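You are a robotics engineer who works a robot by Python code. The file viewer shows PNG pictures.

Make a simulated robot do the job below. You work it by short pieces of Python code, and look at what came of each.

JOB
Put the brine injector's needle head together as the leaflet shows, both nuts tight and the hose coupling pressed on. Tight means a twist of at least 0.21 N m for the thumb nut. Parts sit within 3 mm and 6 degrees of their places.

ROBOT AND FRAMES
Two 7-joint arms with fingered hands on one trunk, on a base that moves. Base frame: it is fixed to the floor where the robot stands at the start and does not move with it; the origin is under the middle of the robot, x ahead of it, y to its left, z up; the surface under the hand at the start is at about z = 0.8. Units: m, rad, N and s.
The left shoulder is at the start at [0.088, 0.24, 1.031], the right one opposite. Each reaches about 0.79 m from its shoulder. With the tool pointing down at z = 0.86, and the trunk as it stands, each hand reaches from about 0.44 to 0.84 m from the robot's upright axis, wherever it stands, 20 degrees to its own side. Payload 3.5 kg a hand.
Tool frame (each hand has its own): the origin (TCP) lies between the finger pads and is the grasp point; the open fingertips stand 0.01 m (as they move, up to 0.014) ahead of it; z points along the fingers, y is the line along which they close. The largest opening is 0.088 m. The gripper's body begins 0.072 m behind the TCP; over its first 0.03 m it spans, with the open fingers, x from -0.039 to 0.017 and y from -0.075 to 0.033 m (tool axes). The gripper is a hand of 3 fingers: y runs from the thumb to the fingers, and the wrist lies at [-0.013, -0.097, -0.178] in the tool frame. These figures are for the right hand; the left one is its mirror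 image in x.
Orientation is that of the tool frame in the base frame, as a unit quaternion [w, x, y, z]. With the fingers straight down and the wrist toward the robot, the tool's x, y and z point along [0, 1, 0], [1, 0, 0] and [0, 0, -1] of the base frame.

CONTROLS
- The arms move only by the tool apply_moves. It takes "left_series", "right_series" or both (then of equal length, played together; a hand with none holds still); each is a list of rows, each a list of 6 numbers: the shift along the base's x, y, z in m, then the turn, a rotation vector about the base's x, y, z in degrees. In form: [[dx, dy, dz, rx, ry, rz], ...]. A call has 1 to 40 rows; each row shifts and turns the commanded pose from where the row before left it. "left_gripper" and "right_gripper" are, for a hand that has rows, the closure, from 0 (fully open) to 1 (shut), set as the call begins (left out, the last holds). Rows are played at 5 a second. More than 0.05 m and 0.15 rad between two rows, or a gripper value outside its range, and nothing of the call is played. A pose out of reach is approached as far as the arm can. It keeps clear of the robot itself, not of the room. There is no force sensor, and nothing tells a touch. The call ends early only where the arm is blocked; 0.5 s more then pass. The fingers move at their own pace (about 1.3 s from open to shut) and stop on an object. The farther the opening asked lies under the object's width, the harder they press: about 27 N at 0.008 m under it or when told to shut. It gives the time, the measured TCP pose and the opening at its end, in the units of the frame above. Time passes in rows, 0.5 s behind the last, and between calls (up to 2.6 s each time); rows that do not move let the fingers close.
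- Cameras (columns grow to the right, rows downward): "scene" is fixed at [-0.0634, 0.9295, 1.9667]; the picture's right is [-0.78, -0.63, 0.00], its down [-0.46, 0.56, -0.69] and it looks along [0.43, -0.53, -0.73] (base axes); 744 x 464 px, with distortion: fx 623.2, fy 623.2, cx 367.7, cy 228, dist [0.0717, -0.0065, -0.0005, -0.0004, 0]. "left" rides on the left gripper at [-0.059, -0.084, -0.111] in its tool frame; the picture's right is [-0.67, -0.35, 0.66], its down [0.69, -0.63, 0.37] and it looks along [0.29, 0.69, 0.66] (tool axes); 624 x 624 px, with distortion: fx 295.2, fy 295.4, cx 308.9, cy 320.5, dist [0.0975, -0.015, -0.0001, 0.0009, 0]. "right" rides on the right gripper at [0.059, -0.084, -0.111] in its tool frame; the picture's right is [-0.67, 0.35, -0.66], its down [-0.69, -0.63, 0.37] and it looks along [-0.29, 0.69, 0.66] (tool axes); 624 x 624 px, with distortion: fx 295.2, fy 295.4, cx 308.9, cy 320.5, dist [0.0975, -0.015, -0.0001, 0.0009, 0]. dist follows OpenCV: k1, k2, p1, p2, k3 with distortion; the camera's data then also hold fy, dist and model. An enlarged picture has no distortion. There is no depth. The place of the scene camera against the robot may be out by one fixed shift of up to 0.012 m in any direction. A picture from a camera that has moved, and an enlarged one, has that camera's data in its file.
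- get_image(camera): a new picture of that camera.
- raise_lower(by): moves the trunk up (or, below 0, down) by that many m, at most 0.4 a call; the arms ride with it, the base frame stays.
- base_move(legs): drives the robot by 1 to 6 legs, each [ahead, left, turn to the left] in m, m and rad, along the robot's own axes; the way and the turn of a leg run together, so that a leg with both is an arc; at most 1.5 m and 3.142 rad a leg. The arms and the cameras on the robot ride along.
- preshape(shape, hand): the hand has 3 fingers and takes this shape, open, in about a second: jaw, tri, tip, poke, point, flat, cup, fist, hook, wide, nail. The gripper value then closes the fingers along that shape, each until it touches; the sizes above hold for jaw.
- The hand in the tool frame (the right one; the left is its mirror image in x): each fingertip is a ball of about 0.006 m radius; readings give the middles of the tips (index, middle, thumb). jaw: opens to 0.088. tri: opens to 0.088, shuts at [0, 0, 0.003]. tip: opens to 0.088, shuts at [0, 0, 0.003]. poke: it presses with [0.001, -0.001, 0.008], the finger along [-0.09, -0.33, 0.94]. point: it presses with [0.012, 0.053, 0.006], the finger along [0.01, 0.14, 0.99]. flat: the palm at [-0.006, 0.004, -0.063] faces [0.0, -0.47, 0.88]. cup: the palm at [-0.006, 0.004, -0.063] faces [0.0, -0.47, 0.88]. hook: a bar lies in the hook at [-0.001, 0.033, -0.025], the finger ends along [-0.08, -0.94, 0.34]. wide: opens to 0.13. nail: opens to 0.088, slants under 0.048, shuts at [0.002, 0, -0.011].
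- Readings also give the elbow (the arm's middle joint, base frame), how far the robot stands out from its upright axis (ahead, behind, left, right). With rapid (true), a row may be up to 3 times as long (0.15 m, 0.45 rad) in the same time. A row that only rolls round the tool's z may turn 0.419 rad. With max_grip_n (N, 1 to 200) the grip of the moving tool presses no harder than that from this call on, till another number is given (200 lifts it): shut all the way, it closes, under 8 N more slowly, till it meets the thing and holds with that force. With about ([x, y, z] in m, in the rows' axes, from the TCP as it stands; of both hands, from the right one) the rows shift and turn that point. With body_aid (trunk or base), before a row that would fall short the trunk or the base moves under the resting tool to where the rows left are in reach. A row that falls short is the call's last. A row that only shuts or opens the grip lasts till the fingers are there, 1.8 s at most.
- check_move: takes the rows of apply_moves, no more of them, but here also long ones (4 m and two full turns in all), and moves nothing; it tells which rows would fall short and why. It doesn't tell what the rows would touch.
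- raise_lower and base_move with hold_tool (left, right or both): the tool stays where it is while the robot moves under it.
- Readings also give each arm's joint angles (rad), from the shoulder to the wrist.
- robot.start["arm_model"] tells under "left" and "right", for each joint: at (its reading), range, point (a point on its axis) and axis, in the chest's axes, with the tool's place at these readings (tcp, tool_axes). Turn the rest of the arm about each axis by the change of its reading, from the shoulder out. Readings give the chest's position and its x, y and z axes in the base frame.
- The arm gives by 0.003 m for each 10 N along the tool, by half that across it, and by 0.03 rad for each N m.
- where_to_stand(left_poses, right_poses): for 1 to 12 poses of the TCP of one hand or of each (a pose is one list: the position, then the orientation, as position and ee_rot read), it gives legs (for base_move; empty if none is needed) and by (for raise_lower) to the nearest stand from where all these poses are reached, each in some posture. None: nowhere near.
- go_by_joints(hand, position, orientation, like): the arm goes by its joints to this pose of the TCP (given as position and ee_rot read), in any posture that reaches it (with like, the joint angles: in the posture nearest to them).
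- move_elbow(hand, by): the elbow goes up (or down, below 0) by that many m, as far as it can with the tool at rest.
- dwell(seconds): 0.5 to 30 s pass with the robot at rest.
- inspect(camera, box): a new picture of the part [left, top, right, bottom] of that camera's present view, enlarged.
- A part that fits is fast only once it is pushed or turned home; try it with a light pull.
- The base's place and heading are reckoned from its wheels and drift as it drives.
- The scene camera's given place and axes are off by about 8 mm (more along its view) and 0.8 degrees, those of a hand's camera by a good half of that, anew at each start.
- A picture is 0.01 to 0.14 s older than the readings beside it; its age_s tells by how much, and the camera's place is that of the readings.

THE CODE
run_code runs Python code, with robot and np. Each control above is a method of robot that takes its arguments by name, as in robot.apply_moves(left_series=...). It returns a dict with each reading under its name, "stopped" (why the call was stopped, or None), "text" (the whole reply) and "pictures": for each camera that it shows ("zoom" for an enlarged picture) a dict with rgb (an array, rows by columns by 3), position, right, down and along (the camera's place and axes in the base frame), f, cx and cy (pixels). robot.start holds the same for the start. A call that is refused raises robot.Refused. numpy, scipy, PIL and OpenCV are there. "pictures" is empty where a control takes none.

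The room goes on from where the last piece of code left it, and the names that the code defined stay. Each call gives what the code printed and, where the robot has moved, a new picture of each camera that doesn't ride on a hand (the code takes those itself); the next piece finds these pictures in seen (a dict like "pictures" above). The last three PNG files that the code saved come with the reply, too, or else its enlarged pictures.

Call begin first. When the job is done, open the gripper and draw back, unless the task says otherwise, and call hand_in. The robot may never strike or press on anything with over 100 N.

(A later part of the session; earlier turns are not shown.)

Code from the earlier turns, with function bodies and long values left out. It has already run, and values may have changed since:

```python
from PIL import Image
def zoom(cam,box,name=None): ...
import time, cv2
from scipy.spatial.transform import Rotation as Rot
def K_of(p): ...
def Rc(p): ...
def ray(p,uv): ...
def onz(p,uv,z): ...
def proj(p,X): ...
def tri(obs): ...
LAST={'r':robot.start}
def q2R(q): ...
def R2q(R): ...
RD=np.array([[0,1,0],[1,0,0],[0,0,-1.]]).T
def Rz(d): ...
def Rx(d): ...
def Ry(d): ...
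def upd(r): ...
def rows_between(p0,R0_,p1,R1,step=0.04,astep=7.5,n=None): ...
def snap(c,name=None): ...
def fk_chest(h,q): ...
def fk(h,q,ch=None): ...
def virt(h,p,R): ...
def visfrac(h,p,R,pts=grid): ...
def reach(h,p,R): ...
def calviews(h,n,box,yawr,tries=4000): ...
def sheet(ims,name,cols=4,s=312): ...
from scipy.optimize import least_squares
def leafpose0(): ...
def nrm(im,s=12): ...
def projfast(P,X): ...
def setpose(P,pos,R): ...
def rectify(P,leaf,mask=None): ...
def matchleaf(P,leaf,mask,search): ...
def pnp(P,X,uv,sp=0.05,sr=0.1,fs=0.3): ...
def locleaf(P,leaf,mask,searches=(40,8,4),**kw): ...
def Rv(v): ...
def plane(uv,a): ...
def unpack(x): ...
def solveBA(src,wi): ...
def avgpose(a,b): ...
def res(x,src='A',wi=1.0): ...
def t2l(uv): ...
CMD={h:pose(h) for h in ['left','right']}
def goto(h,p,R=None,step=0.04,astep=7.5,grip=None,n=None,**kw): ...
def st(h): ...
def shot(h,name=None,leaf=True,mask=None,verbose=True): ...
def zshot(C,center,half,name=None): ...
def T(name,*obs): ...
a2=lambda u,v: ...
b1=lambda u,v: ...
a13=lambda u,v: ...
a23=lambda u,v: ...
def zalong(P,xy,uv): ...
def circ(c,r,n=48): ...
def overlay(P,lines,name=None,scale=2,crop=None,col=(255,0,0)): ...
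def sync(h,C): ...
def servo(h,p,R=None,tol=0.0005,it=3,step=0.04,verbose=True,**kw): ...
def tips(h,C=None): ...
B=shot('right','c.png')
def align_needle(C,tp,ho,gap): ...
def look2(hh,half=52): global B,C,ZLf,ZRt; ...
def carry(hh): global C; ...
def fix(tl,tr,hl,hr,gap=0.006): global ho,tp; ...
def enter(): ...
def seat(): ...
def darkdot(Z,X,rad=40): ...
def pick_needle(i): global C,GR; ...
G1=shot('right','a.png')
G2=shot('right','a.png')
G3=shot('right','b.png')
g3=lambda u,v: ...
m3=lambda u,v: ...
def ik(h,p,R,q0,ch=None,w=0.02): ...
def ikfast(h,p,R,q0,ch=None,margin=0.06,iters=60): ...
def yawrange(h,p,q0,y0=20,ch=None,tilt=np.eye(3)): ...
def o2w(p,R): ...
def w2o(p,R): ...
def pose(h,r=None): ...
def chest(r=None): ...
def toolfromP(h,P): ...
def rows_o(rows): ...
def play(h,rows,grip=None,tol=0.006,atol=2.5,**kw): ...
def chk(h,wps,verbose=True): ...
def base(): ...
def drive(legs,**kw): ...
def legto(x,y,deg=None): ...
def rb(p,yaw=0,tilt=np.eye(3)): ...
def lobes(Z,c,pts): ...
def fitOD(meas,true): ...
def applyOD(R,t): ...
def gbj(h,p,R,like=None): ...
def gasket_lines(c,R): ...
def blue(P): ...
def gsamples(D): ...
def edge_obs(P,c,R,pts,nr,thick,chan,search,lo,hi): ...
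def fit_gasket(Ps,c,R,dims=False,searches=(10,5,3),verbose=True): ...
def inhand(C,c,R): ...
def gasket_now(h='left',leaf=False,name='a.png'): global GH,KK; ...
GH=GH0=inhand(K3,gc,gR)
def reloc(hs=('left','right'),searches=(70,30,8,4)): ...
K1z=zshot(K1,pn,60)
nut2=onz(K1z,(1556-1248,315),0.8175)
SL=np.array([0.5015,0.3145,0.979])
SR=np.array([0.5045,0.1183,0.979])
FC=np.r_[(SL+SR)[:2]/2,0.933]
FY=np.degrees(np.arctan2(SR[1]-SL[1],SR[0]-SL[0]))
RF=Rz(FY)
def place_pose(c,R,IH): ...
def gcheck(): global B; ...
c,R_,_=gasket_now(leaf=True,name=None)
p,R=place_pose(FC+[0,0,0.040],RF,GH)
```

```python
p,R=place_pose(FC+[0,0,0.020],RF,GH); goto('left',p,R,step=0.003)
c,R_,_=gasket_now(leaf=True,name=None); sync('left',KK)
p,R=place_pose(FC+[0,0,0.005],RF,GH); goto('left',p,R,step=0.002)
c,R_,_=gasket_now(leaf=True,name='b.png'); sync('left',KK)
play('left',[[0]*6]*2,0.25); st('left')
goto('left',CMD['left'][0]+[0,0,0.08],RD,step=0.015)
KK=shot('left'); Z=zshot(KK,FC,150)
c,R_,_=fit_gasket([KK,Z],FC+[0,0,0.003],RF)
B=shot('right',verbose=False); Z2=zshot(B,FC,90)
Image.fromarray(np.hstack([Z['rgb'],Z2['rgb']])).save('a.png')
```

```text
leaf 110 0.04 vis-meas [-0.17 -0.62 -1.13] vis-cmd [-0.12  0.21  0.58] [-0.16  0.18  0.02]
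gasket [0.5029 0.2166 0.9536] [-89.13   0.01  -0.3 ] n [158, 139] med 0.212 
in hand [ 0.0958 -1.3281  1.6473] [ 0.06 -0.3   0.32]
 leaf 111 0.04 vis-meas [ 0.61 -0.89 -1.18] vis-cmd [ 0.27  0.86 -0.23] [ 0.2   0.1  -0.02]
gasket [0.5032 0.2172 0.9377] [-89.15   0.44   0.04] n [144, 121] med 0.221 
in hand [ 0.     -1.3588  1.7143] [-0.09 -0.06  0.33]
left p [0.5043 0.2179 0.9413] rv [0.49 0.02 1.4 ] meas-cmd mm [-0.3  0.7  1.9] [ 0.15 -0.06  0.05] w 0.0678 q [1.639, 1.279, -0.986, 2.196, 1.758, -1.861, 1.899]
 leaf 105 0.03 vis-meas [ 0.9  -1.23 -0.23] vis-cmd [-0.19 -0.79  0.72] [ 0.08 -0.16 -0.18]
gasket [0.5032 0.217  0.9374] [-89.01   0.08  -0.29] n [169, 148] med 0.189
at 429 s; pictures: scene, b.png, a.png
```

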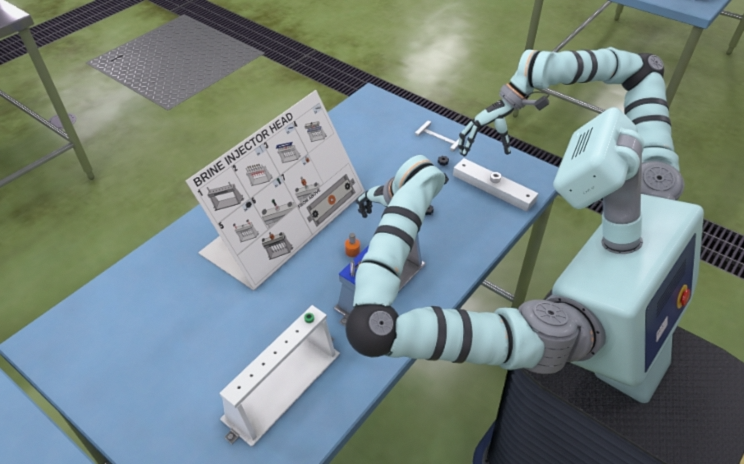

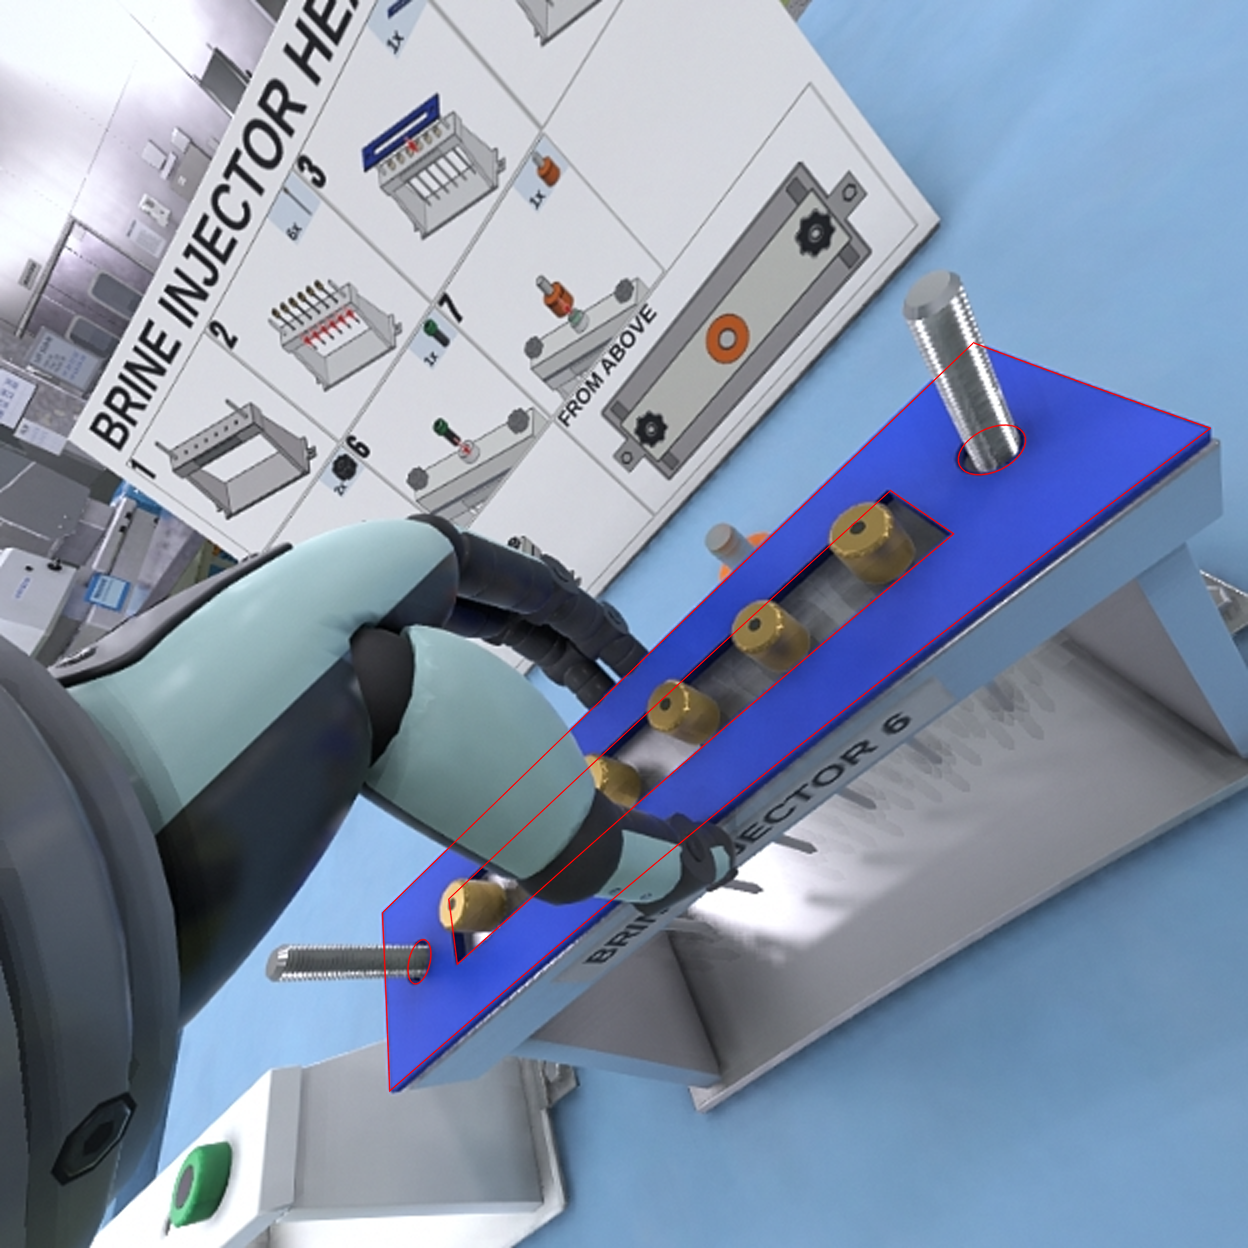

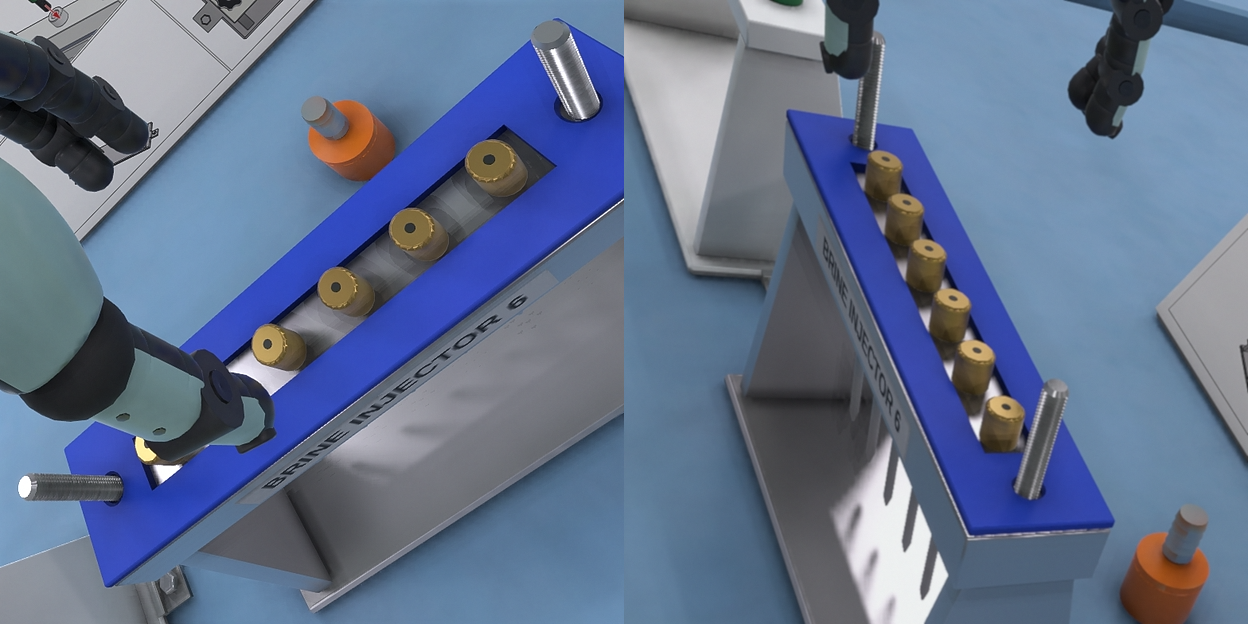

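```python
goto('left',[0.48,0.30,1.10],RD,grip=0); goto('left',[0.46,0.55,1.10],RD); st('left')
mc=np.array([0.4758,-0.238,0.8288]); myaw=0.73; Rm=Rz(90+myaw)@RD
chk('right',[(mc+[0,-0.02,0.15],Rm),(mc+[0,0,-0.008],Rm),(mc+[0,0,0.25],Rm),([0.50,0.0,1.06],RD),(FC+[0,0,0.1],RD),(FC+[0,0,0.02],RD)])
goto('right',mc+[0.02,0,0.2],Rz(60)@RD)
goto('right',mc+[0.04,-0.03,0.14],Rm); st('right')
K1=shot('right','a.png'); K1z=zshot(K1,mc,190,'b.png')
```

```text
left p [0.4591 0.5505 1.1009] rv [ 0.    0.   -0.06] meas-cmd mm [-0.9  0.5  0.9] [ 0.    0.   -0.06] w 0.082 q [1.543, 2.026, -0.815, 1.559, 2.377, -1.639, 0.565]
right hand would fall short: row 7 (row 7: joint 5 at its end (1 is at the shoulder); short by 0.058 m and 0.0 rad; another posture of the arm reaches the last pose; with body_aid the robot looks for a place from which the rows are in reach)
right fingertips at the last pose, as now bent (base frame): [[0.588, 0.214, 0.951], [0.589, 0.2, 0.95], [0.49, 0.214, 0.953]]
right p [ 0.5156 -0.2679  0.9698] rv [ 0.35  0.37 90.74] meas-cmd mm [-0.2  0.1  1. ] [-0.02  0.46  0.01] w 0.0819 q [1.524, 1.468, -0.937, 1.471, 2.866, -1.845, -0.548]
 leaf 35 0.1 vis-meas [-0.03 -0.6  -0.25] vis-cmd [-0.63 -0.7   0.52] [ 0.13  0.48 -0.02]
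at 436 s; pictures: scene, a.png, b.png
```

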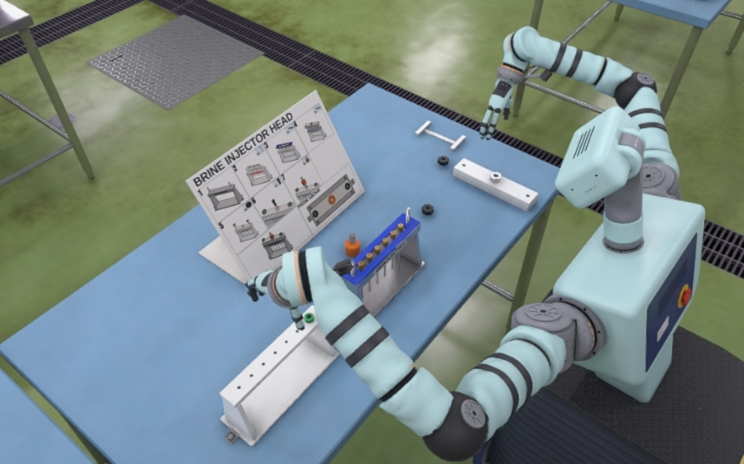

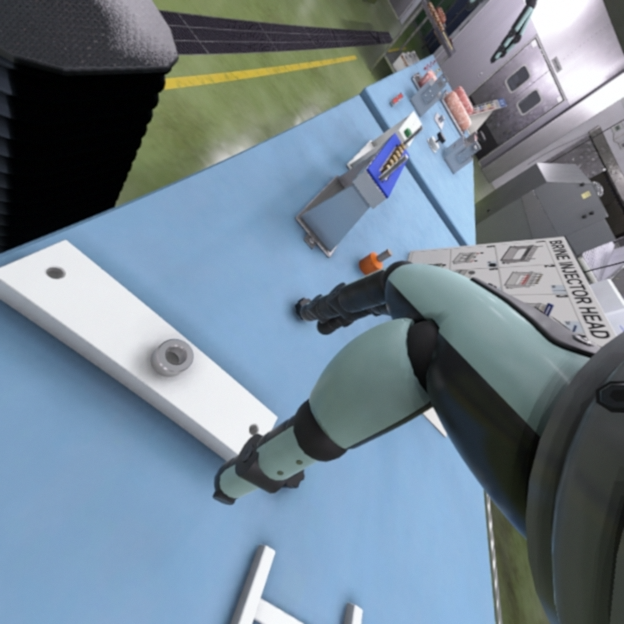

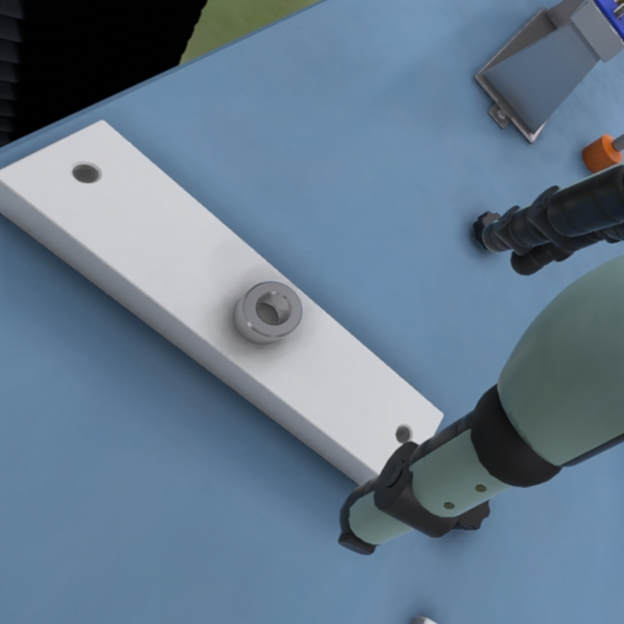

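```python
a=T('hole near',(K1z,(86.5,172)),(G3,(27,420)),m3(1264,450))
b=T('hole far',(K1z,(404,433)),m3(1694,199.5),(G1,(7,296)),(G2,(57,462)))
port=T('port',(K1z,(273,308)),m3(1529,293))
for z in[0.8288]:
    a=onz(K1z,(86.5,172),z);b=onz(K1z,(404,433),z);print(a,b,np.linalg.norm(a-b),onz(K1z,(103,120),z),onz(K1z,(444,415),z),onz(K1z,(200,325),z))
print('hole r',np.linalg.norm(onz(K1z,(102,172),z)-a),'port r',np.linalg.norm(onz(K1z,(302,308),port[2])-port),np.linalg.norm(onz(K1z,(291,308),port[2])-port))
MD=dict(a=0.1147,b=0.0248,t=0.028)
def man_lines(c,R):
    def P(pts,z=0): return np.array([c+R@np.array([x,y,z]) for x,y in pts])
    def rect(a,b,z): 
        k=[(-a,-b),(a,-b),(a,b),(-a,b),(-a,-b)]; return P([np.array(k[i])+(np.array(k[i+1])-np.array(k[i]))*t for i in range(4) for t in np.linspace(0,1,12)],z)
    t=np.linspace(0,2*np.pi,33)
    return [rect(MD['a'],MD['b'],0),rect(MD['a'],MD['b'],-MD['t'])]+[P(np.c_[s*0.098+0.0055*np.cos(t),0.0055*np.sin(t)]) for s in(-1,1)]+[P(np.c_[0.0125*np.cos(t),0.0125*np.sin(t)],0.014)]
mc=(a+b)/2; myaw=np.degrees(np.arctan2(*(b-a)[[1,0]])); print(mc,myaw)
_=overlay(K1z,man_lines(mc,Rz(myaw)),'a.png',scale=2)
```

```text
hole near [ 0.378  -0.2393  0.8302] [0.41 0.23 0.29]
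hole far [ 0.5738 -0.2366  0.8293] [0.61 0.56 0.22 0.35]
port [ 0.4755 -0.2381  0.8452] [0.27 0.27]
[ 0.3778 -0.2384  0.8288] [ 0.5741 -0.2357  0.8288] 0.19623450675197096 [ 0.3613 -0.2145  0.8288] [ 0.5909 -0.2117  0.8288] [ 0.4586 -0.2589  0.8288]
hole r 0.0055339256888187255 port r 0.014199786706407768 0.0087930332594734
[ 0.4759 -0.2371  0.8288] 0.7893243462954536
at 436 s; pictures: a.png
```

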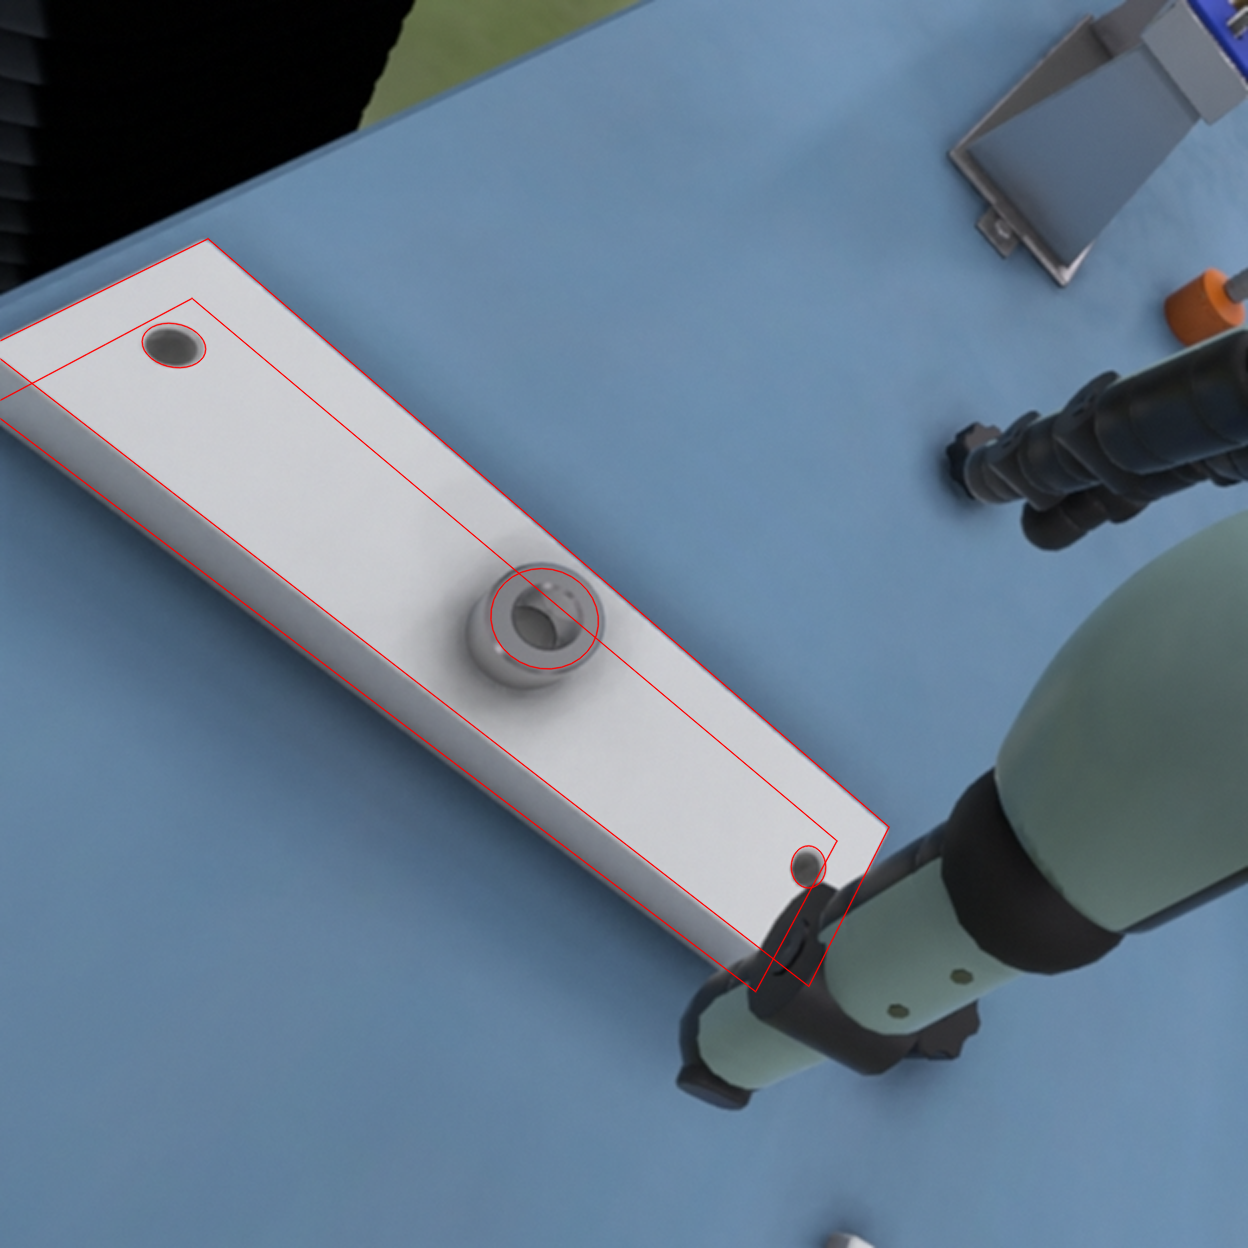

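```python
MD['t']=0.0295; mc=np.array([0.4758,-0.2377,0.8298]); Rm=Rz(90+myaw)@RD
def white(P):
    g=P['rgb'].astype(np.float32); return g[...,0]/(g[...,2]+1)
def msamples(D):
    pts=[];nr=[]
    for sg in(-1,1):
        for t in np.linspace(-0.95,0.95,50): pts.append((t*D['a'],sg*D['b'],0));nr.append((0,sg,0))
        for t in np.linspace(-0.8,0.8,20): pts.append((sg*D['a'],t*D['b'],0));nr.append((sg,0,0))
    return np.array(pts),np.array(nr,float)
def bright(P): 
    g=P['rgb'].astype(np.float32).min(2); return g/np.percentile(g,93)
def fit_man(Ps,c,R,searches=(12,6,3),verbose=True,holes=None):
    # top face outline (bright) only, plus the two bores
    ch=[cv2.GaussianBlur(bright(P),(0,0),0.6) for P in Ps]; pts,nr=msamples(MD)
    for se in searches:
        obs=[edge_obs(P,c,R,pts,nr,0.0,h_,se,0.78,0.8) for P,h_ in zip(Ps,ch)]
        def f(x):
            R2=Rv(x[3:6])@R; o=[]
            for P,ob in zip(Ps,obs):
                i=ob[:,0].astype(int); X=pts[i]@R2.T+c+x[:3]
                o.append(((projfast(P,X)-ob[:,2:4])*ob[:,4:6]).sum(1))
            return np.concatenate(o+[x[:3]/0.02,x[3:6]/0.2])
        s=least_squares(f,np.zeros(6),loss='cauchy',f_scale=max(0.4,se/6),x_scale=0.001)
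        c=c+s.x[:3];R=Rv(s.x[3:6])@R
    if verbose: print('manifold',c,Rot.from_matrix(R).as_euler('ZYX',degrees=True).round(2),'n',[len(o) for o in obs],'med',np.median(np.abs(s.fun)).round(3))
    return c,R
_=fit_man([K1,K1z],mc,Rz(myaw))
sync('right',K1)
goto('right',mc+[0,0,0.05],Rm,step=0.025,grip=0.18)
C=servo('right',mc+[0,0,0.03],Rm,it=0)
goto('right',mc+[0,0,-0.009],Rm,step=0.008); st('right')
K2=shot('right'); K2z=zshot(K2,(200,380),200)
c,R_=fit_man([K2,K2z],mc,Rz(myaw)); print(inhand(K2,c,R_)[0]*1000)
_=overlay(K2,man_lines(c,R_)+list(tips('right',K2)),'a.png',scale=2)
```

```text
manifold [ 0.4755 -0.2377  0.8291] [ 0.53 -0.37  0.19] n [121, 123] med 0.084
  servo True [ 2.28  0.03 -0.29] [ 0.   -0.15  0.01]
right p [ 0.473  -0.2361  0.8217] rv [-0.17 -0.19 90.85] meas-cmd mm [-2.8  1.6  0.9] [ 0.01 -0.23  0.06] w 0.0757 q [1.169, 1.494, -0.942, 1.785, 2.541, -1.328, -0.801]
 leaf 34 0.08 vis-meas [ 0.46  0.31 -0.5 ] vis-cmd [-1.34  1.31 -0.11] [-0.02 -0.23 -0.1 ]
manifold [ 0.4749 -0.237   0.8285] [ 0.29 -0.37 -0.18] n [106, 50] med 0.142
[-0.4443 -0.6501 -7.8141]
at 441 s; pictures: scene, a.png
```

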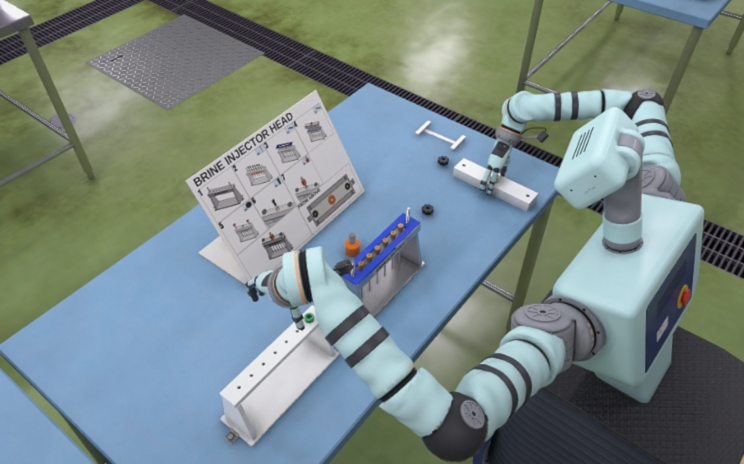

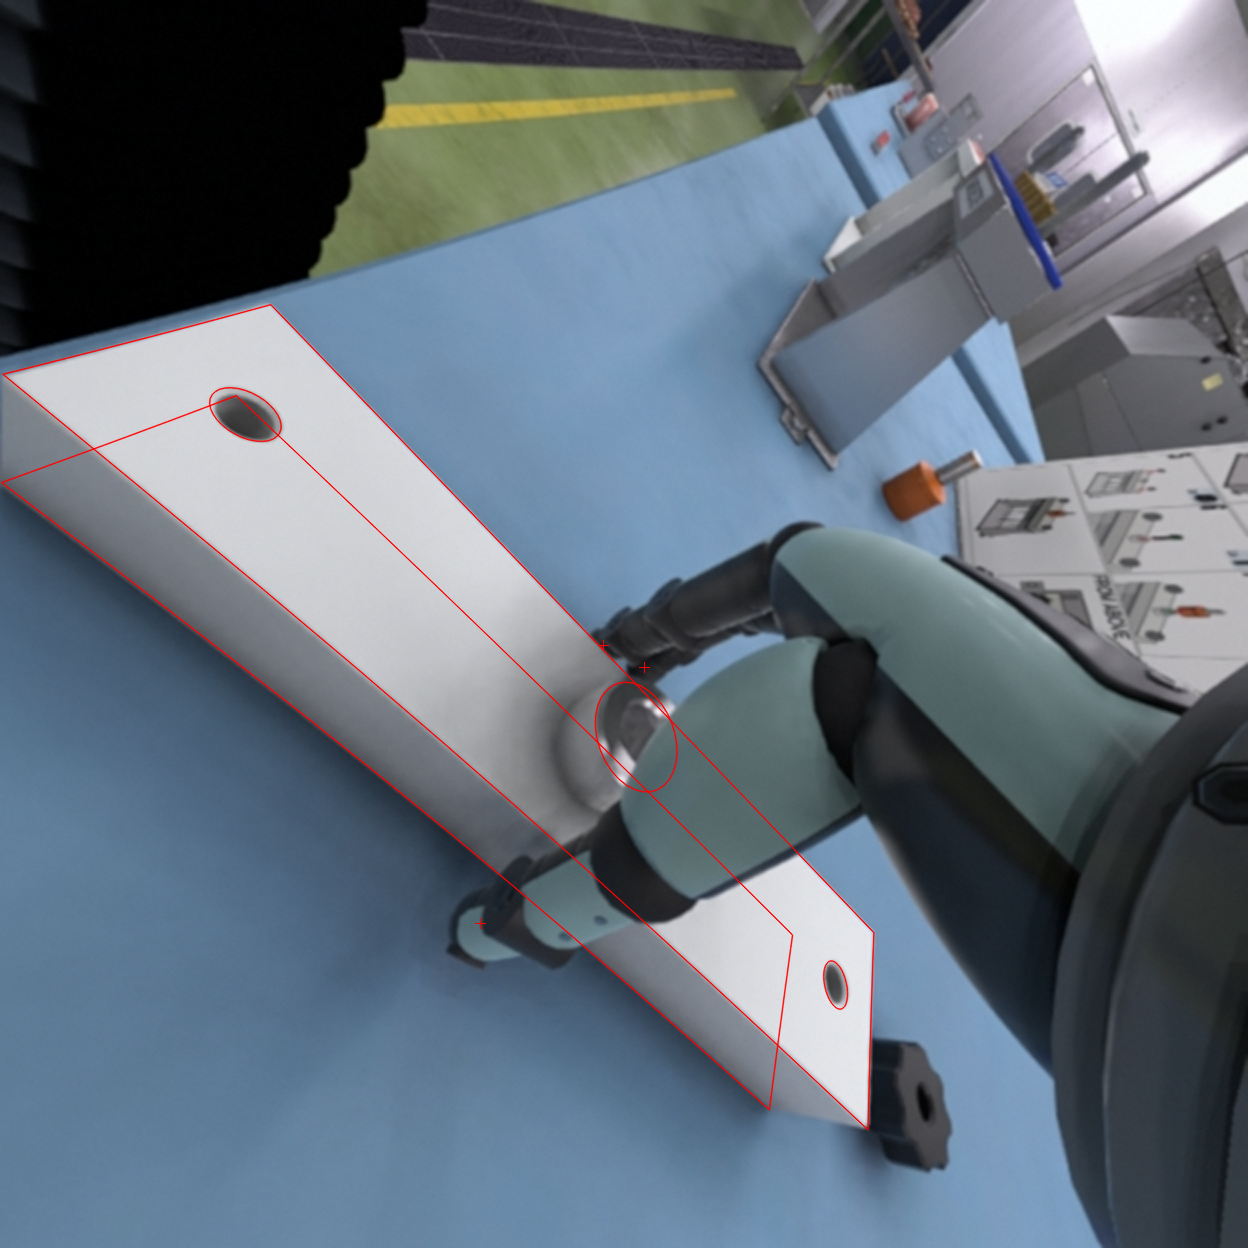

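```python
MH=MH0=inhand(K2,c,R_)
MTRUE=inhand(K2,np.array([0.4757,-0.2375,0.8296]),Rz(0.75))
def man_now(leaf=True,name='a.png',extra=[]):
    global MH,KK
    KK=shot('right',leaf=leaf); Z=zshot(KK,(200,380),200); pt,Rt=KK['tool']
    c,R=fit_man([KK,Z],pt+Rt@MH[0],Rt@MH[1],searches=(16,8,4,3)); MH=inhand(KK,c,R)
    print('in hand',MH[0]*1000,Rot.from_matrix(MH[1]@MH0[1].T).as_rotvec(degrees=True).round(2))
    return c,R,overlay(KK,man_lines(c,R)+extra,name,scale=2)
r=play('right',[[0]*6]*3,1.0,max_grip_n=30); st('right'); print(r['right_fingertips'])
_=man_now(name=None); sync('right',KK)
goto('right',CMD['right'][0]+[0,0,0.02],step=0.003); st('right'); print(LAST['r']['right_fingertips'])
_=man_now()
```

```text
right p [ 0.4728 -0.2365  0.8212] rv [-0.17 -0.19 90.85] meas-cmd mm [-3.   1.2  0.4] [ 0.01 -0.23  0.06] w 0.046 q [1.166, 1.496, -0.942, 1.785, 2.541, -1.326, -0.805]
[[0.0071, 0.0308, 0.0048], [-0.0065, 0.0292, 0.0027], [0.0009, -0.0253, 0.0028]]
 leaf 34 0.08 vis-meas [ 0.8   0.31 -0.67] vis-cmd [-1.23  0.97 -0.77] [-0.   -0.27 -0.03]
manifold [ 0.4748 -0.2341  0.8283] [-1.67 -0.4  -0.22] n [106, 47] med 0.166
in hand [-0.2768  2.6036 -8.2987] [0.06 0.02 2.02]
right p [ 0.4752 -0.2374  0.8405] rv [-0.17 -0.19 90.85] meas-cmd mm [ 0.7 -0.7  0.5] [0.01 0.04 0.09] w 0.0444 q [1.201, 1.517, -0.929, 1.794, 2.578, -1.368, -0.764]
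[[0.0071, 0.0308, 0.0048], [-0.007, 0.0302, 0.0038], [0.0009, -0.0253, 0.0028]]
 leaf 38 0.1 vis-meas [0.2  0.34 0.54] vis-cmd [ 0.33 -0.88  1.14] [-0.03 -0.02 -0.02]
manifold [ 0.4755 -0.2348  0.8491] [-1.95  2.69 -0.55] n [104, 46] med 0.088
in hand [-0.6893  2.7694 -7.8957] [0.27 3.13 2.27]
at 445 s; pictures: scene, a.png
```

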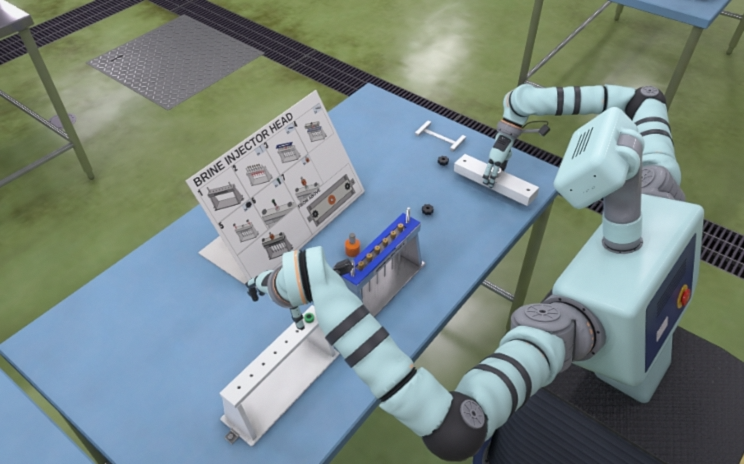

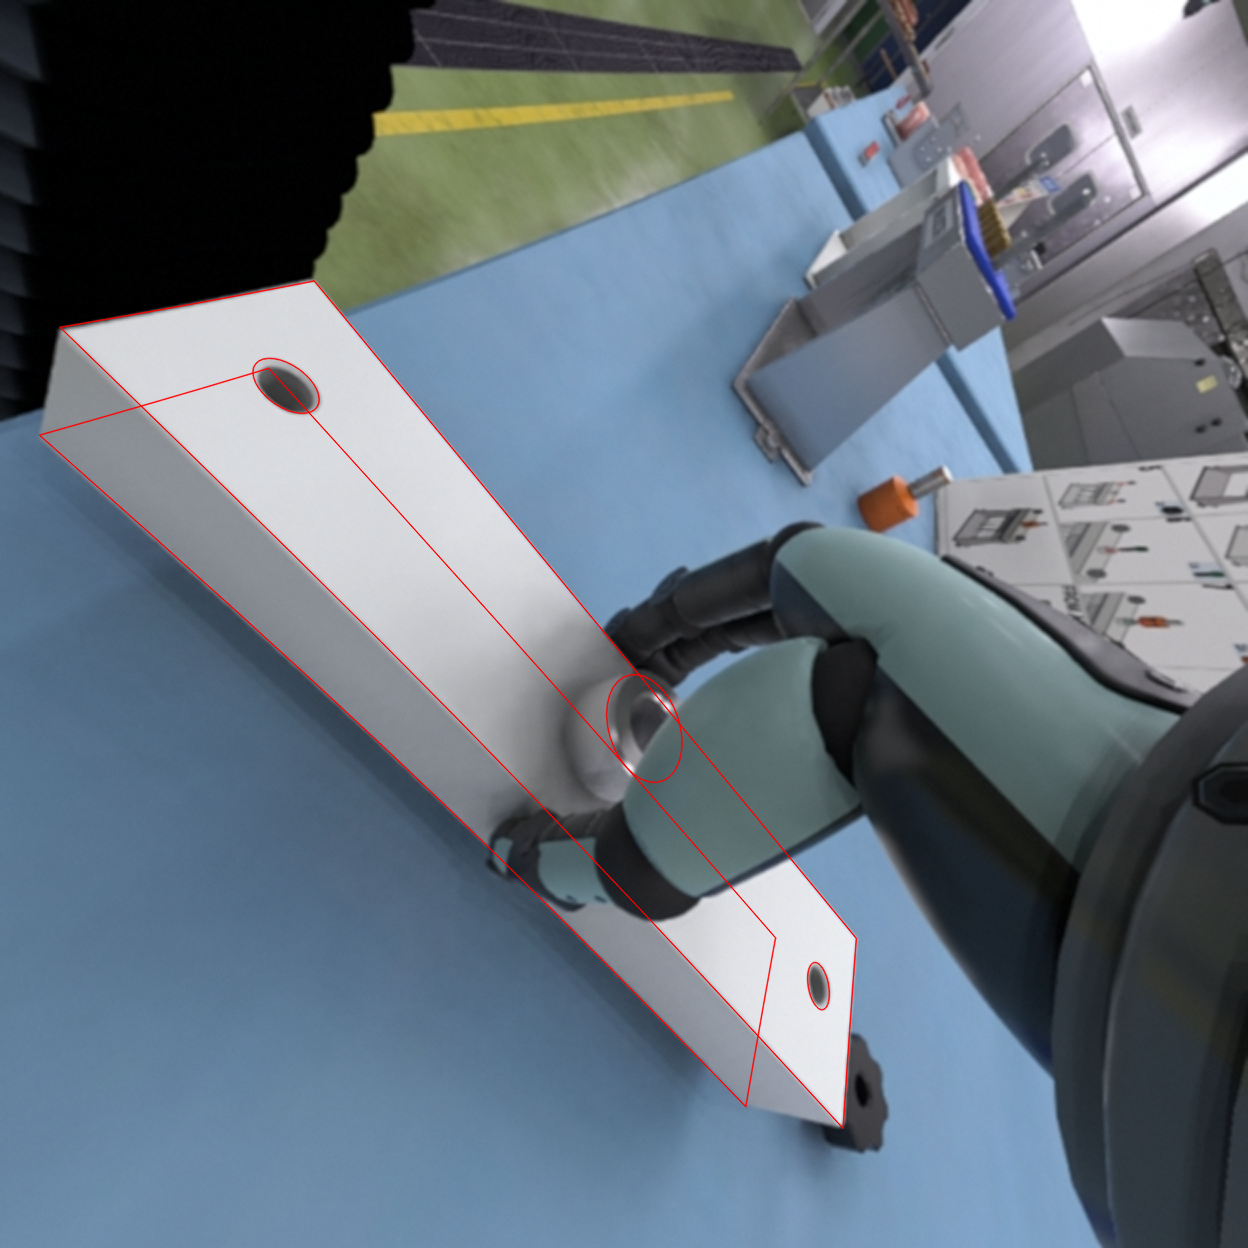

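```python
for i in range(3):
    upd(robot.dwell(seconds=2)); _=man_now(name=None); print(LAST['r']['right_width'])
```

```text
leaf 39 0.09 vis-meas [0.44 0.47 0.28] vis-cmd [ 0.5  -0.86  0.56] [-0.02 -0.01 -0.01]
manifold [ 0.4766 -0.2348  0.8486] [-0.08  2.6  -0.61] n [103, 43] med 0.087
in hand [-1.6152  2.7364 -7.9875] [0.39 3.03 0.41]
0.0442
 leaf 39 0.1 vis-meas [0.47 0.44 0.25] vis-cmd [ 0.53 -0.89  0.49] [-0.02 -0.02 -0.01]
manifold [ 0.4764 -0.2348  0.8485] [-0.7   2.67 -0.6 ] n [103, 44] med 0.09
in hand [-1.4193  2.764  -7.9459] [0.37 3.1  1.04]
0.0442
 leaf 39 0.09 vis-meas [0.5  0.46 0.28] vis-cmd [ 0.55 -0.87  0.51] [-0.02 -0.01 -0.  ]
manifold [ 0.4763 -0.2347  0.8484] [-0.8   2.56 -0.62] n [103, 44] med 0.084
in hand [-1.2746  2.8562 -7.8696] [0.38 2.99 1.14]
0.0442
at 451 s; pictures: scene, 670_zoom.png, 673_zoom.png, 676_zoom.png
```

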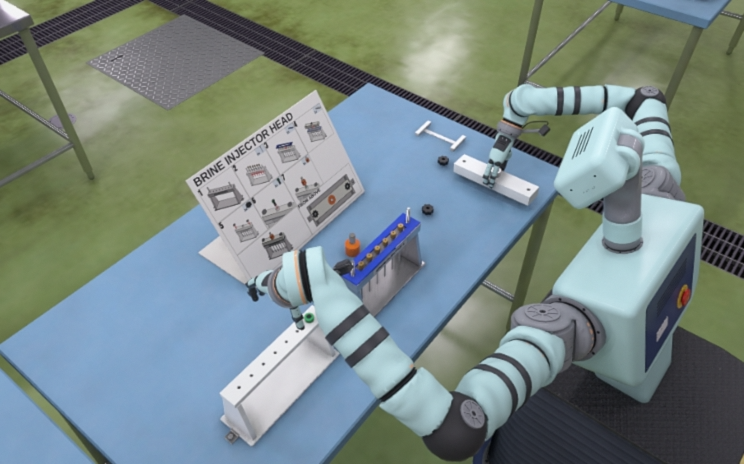

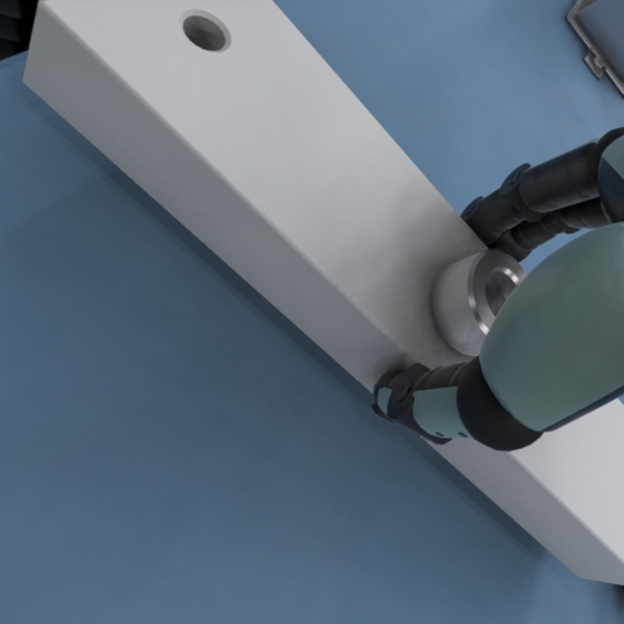

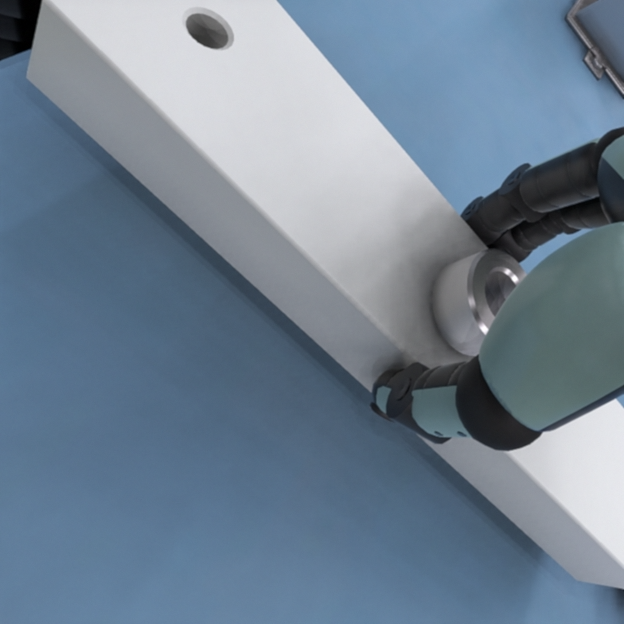

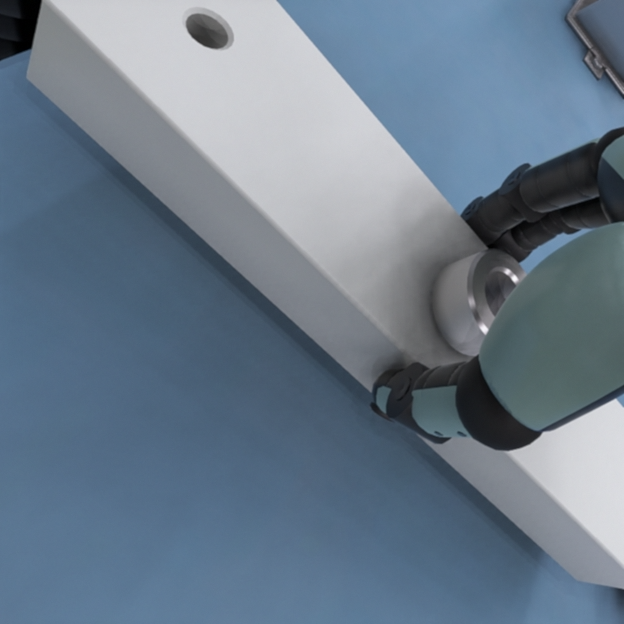

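```python
sync('right',KK)
goto('right',CMD['right'][0]+[0,0,0.08],step=0.012)
goto('right',[0.50,-0.20,1.0],Rz(60)@RD,step=0.015,astep=3)
goto('right',[0.50,-0.10,1.07],Rz(0.87)@RD,step=0.015,astep=3); st('right')
_=man_now(name=None)
goto('left',[0.44,0.36,1.14],RD)
r=legto(-0.025,0.22,0)
reloc()
_=man_now(); st('right'); st('left')
```

```text
right p [ 0.4982 -0.0988  1.0703] rv [0.24 0.09 1.07] meas-cmd mm [-1.8  1.2  0.3] [0.24 0.09 0.2 ] w 0.0448 q [2.224, 1.269, -1.269, 1.991, 2.117, -1.847, 1.813]
 leaf 57 0.06 vis-meas [0.89 0.01 0.05] vis-cmd [-1.81  0.68 -0.7 ] [0.22 0.1  0.1 ]
manifold [ 0.4997 -0.1014  1.0777] [-90.25   0.99  -0.86] n [108, 49] med 0.124
in hand [-2.1179  1.4546 -8.4289] [0.58 0.92 0.81]
base [-0.0245  0.2217  0.105 ] stands out [0.576, 0.242, 0.57, 0.477] 
left 109 109 0.03 [-1.2 -0.7 -0.6] [-0.04 -0.05  0.28]
right 112 112 0.06 [ 0.8 -1.4  0.7] [-0.03 -0.02  0.22]
OD change 0.28 [ 0.0013 -0.003   0.    ] base [-0.0243  0.2185  0.3857]
 leaf 112 0.06 vis-meas [ 0.13 -0.56  0.74] vis-cmd [ 0.05 -0.16  0.93] [-0.03  0.   -0.11]
manifold [0.4959 0.0789 1.0781] [-90.6    1.04  -0.66] n [100, 49] med 0.12
in hand [-1.9024  1.4954 -8.2784] [0.38 0.98 1.11]
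right p [0.4943 0.081  1.0689] rv [0.24 0.09 1.03] meas-cmd mm [0. 0. 0.] [ 0. -0.  0.] w 0.0448 q [2.211, 1.265, -1.272, 1.995, 2.105, -1.838, 1.812]
left p [0.4365 0.5373 1.1414] rv [ 0.17 -0.16 -0.19] meas-cmd mm [0. 0. 0.] [ 0. -0. -0.] w 0.082 q [1.777, 1.7, -0.607, 1.946, 2.443, -2.149, 1.501]
at 464 s; pictures: scene, a.png
```

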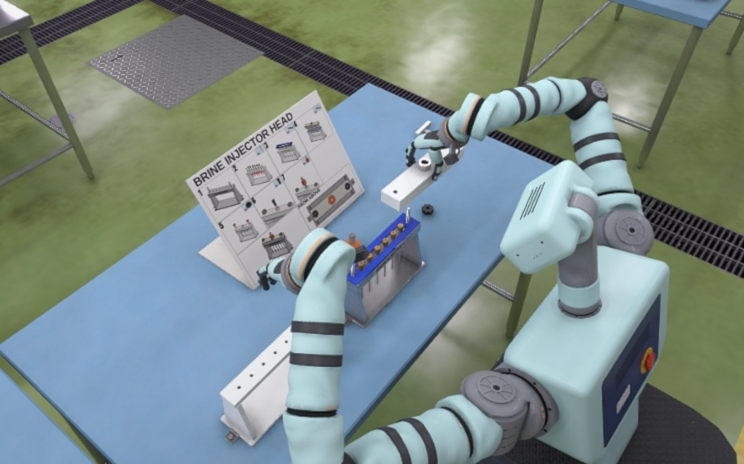

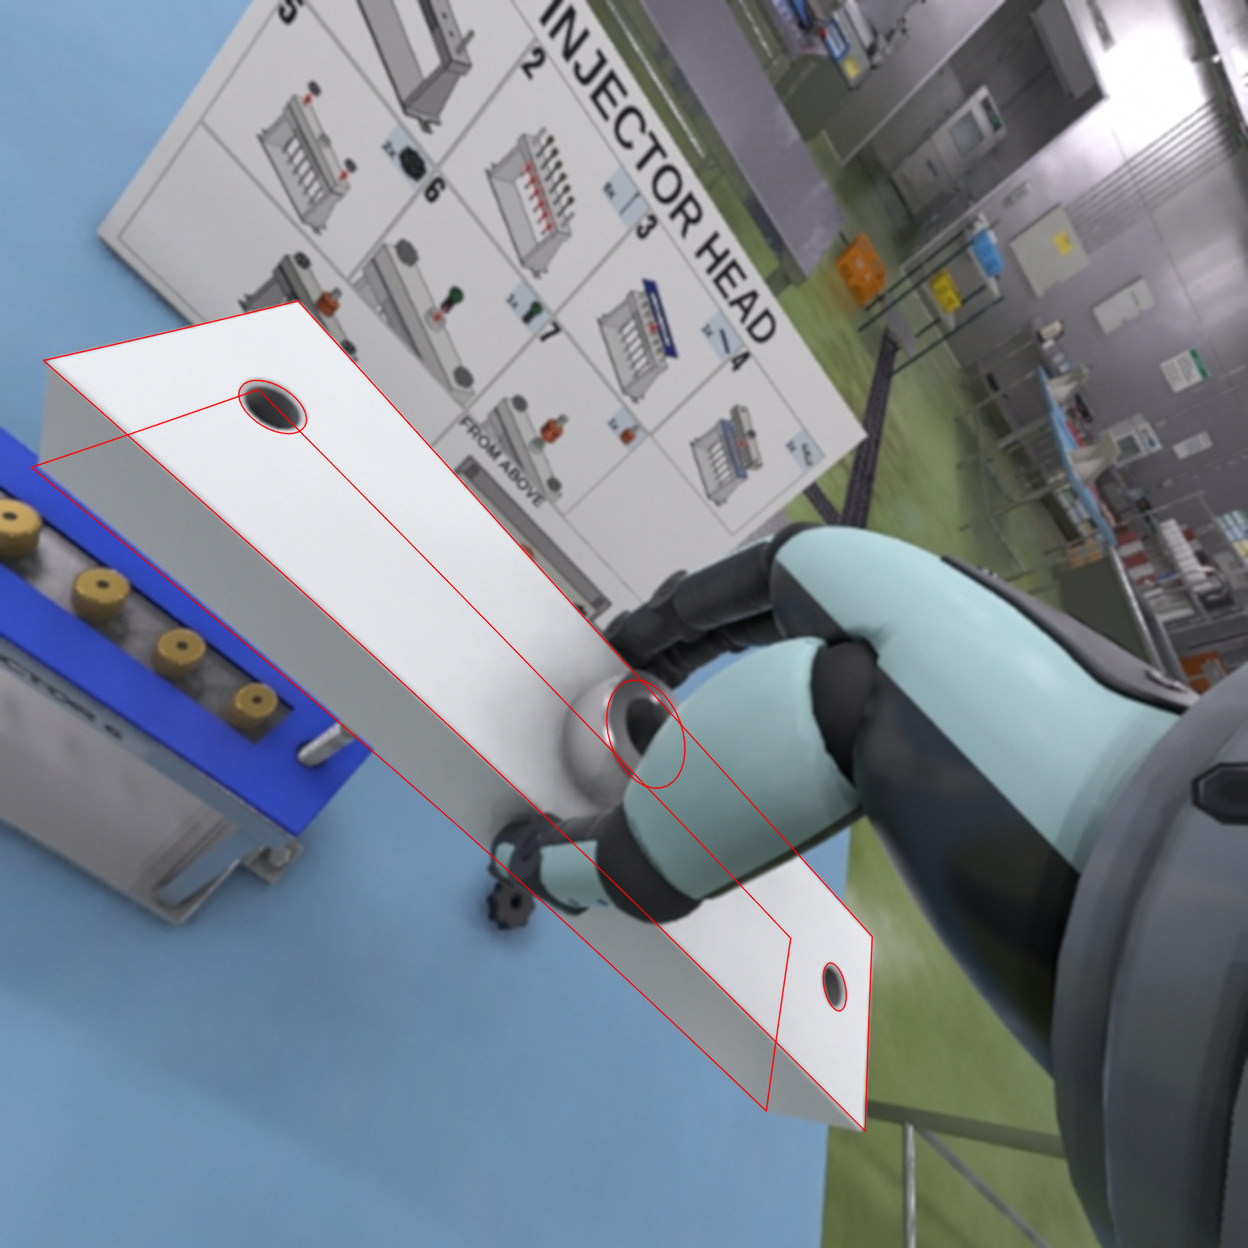

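```python
pL,RL=[0.42,0.53,1.07],Rz(-35)@Rx(-20)@RD
chk('left',[(pL,RL)])
goto('left',pL,RL); st('left')
sync('right',KK)
p,R=place_pose(FC+[0,0,0.135],RF,MH); goto('right',p,R,step=0.012)
c,R_,_=man_now(name=None); sync('right',KK)
p,R=place_pose(FC+[0,0,0.088],RF,MH); goto('right',p,R,step=0.008)
upd(robot.dwell(seconds=2))
def mcheck(half=60):
    global B,MZ
    c,R,_=man_now(name=None); sync('right',KK)
    hr=c+R@[0.098,0,-MD['t']]; hl=c+R@[-0.098,0,-MD['t']]
    print('hole-stud R',((hr-SR)*1000).round(1),'L',((hl-SL)*1000).round(1))
    B=shot('left',verbose=True); L=man_lines(c,R)+[circ(SR,0.003),circ(SL,0.003)]
    MZ=[zshot(P_,c+R@[s*0.098,0,-0.012],hf) for P_,s,hf in[(KK,-1,110),(KK,1,70),(B,-1,60),(B,1,52)]]
    sheet([overlay(Z,L,scale=1) for Z in MZ],'a.png',2,624); return c,R
c,R_=mcheck()
Image.fromarray(B['rgb']).save('b.png')
```

```text
every row is in reach
left fingertips at the last pose, as now bent (base frame): [[0.513, 0.492, 1.07], [0.523, 0.503, 1.062], [0.441, 0.561, 1.068]]
left p [0.4222 0.5317 1.0683] rv [-19.66   6.   -34.37] meas-cmd mm [ 2.2  1.7 -1.7] [-0.28  0.02  0.29] w 0.082 q [1.279, 1.955, -0.597, 1.861, 2.854, -1.464, 0.353]
 leaf 93 0.06 vis-meas [-0.02 -0.56  0.1 ] vis-cmd [0.12 1.18 0.45] [ 0.34 -0.08 -0.12]
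manifold [0.5028 0.2168 1.0687] [-88.58   0.01  -0.44] n [101, 50] med 0.136
in hand [-2.6134  1.2065 -8.5679] [0.91 0.67 0.45]
 leaf 111 0.06 vis-meas [ 0.13 -0.45  0.01] vis-cmd [ 0.1  -0.57  0.19] [-0.3  -0.01 -0.  ]
manifold [0.5033 0.2172 1.0206] [-90.99  -0.61   0.75] n [102, 46] med 0.1
in hand [-1.2445  1.4028 -7.9888] [0.2  0.32 2.31]
hole-stud R [-2.5  0.6 13.1] L [ 3.8  0.4 11.1]
 leaf 138 0.04 vis-meas [-0.65 -0.69  0.04] vis-cmd [ 0.65  2.13 -1.11] [-0.29  0.2   0.21]
at 473 s; pictures: scene, a.png, b.png
```

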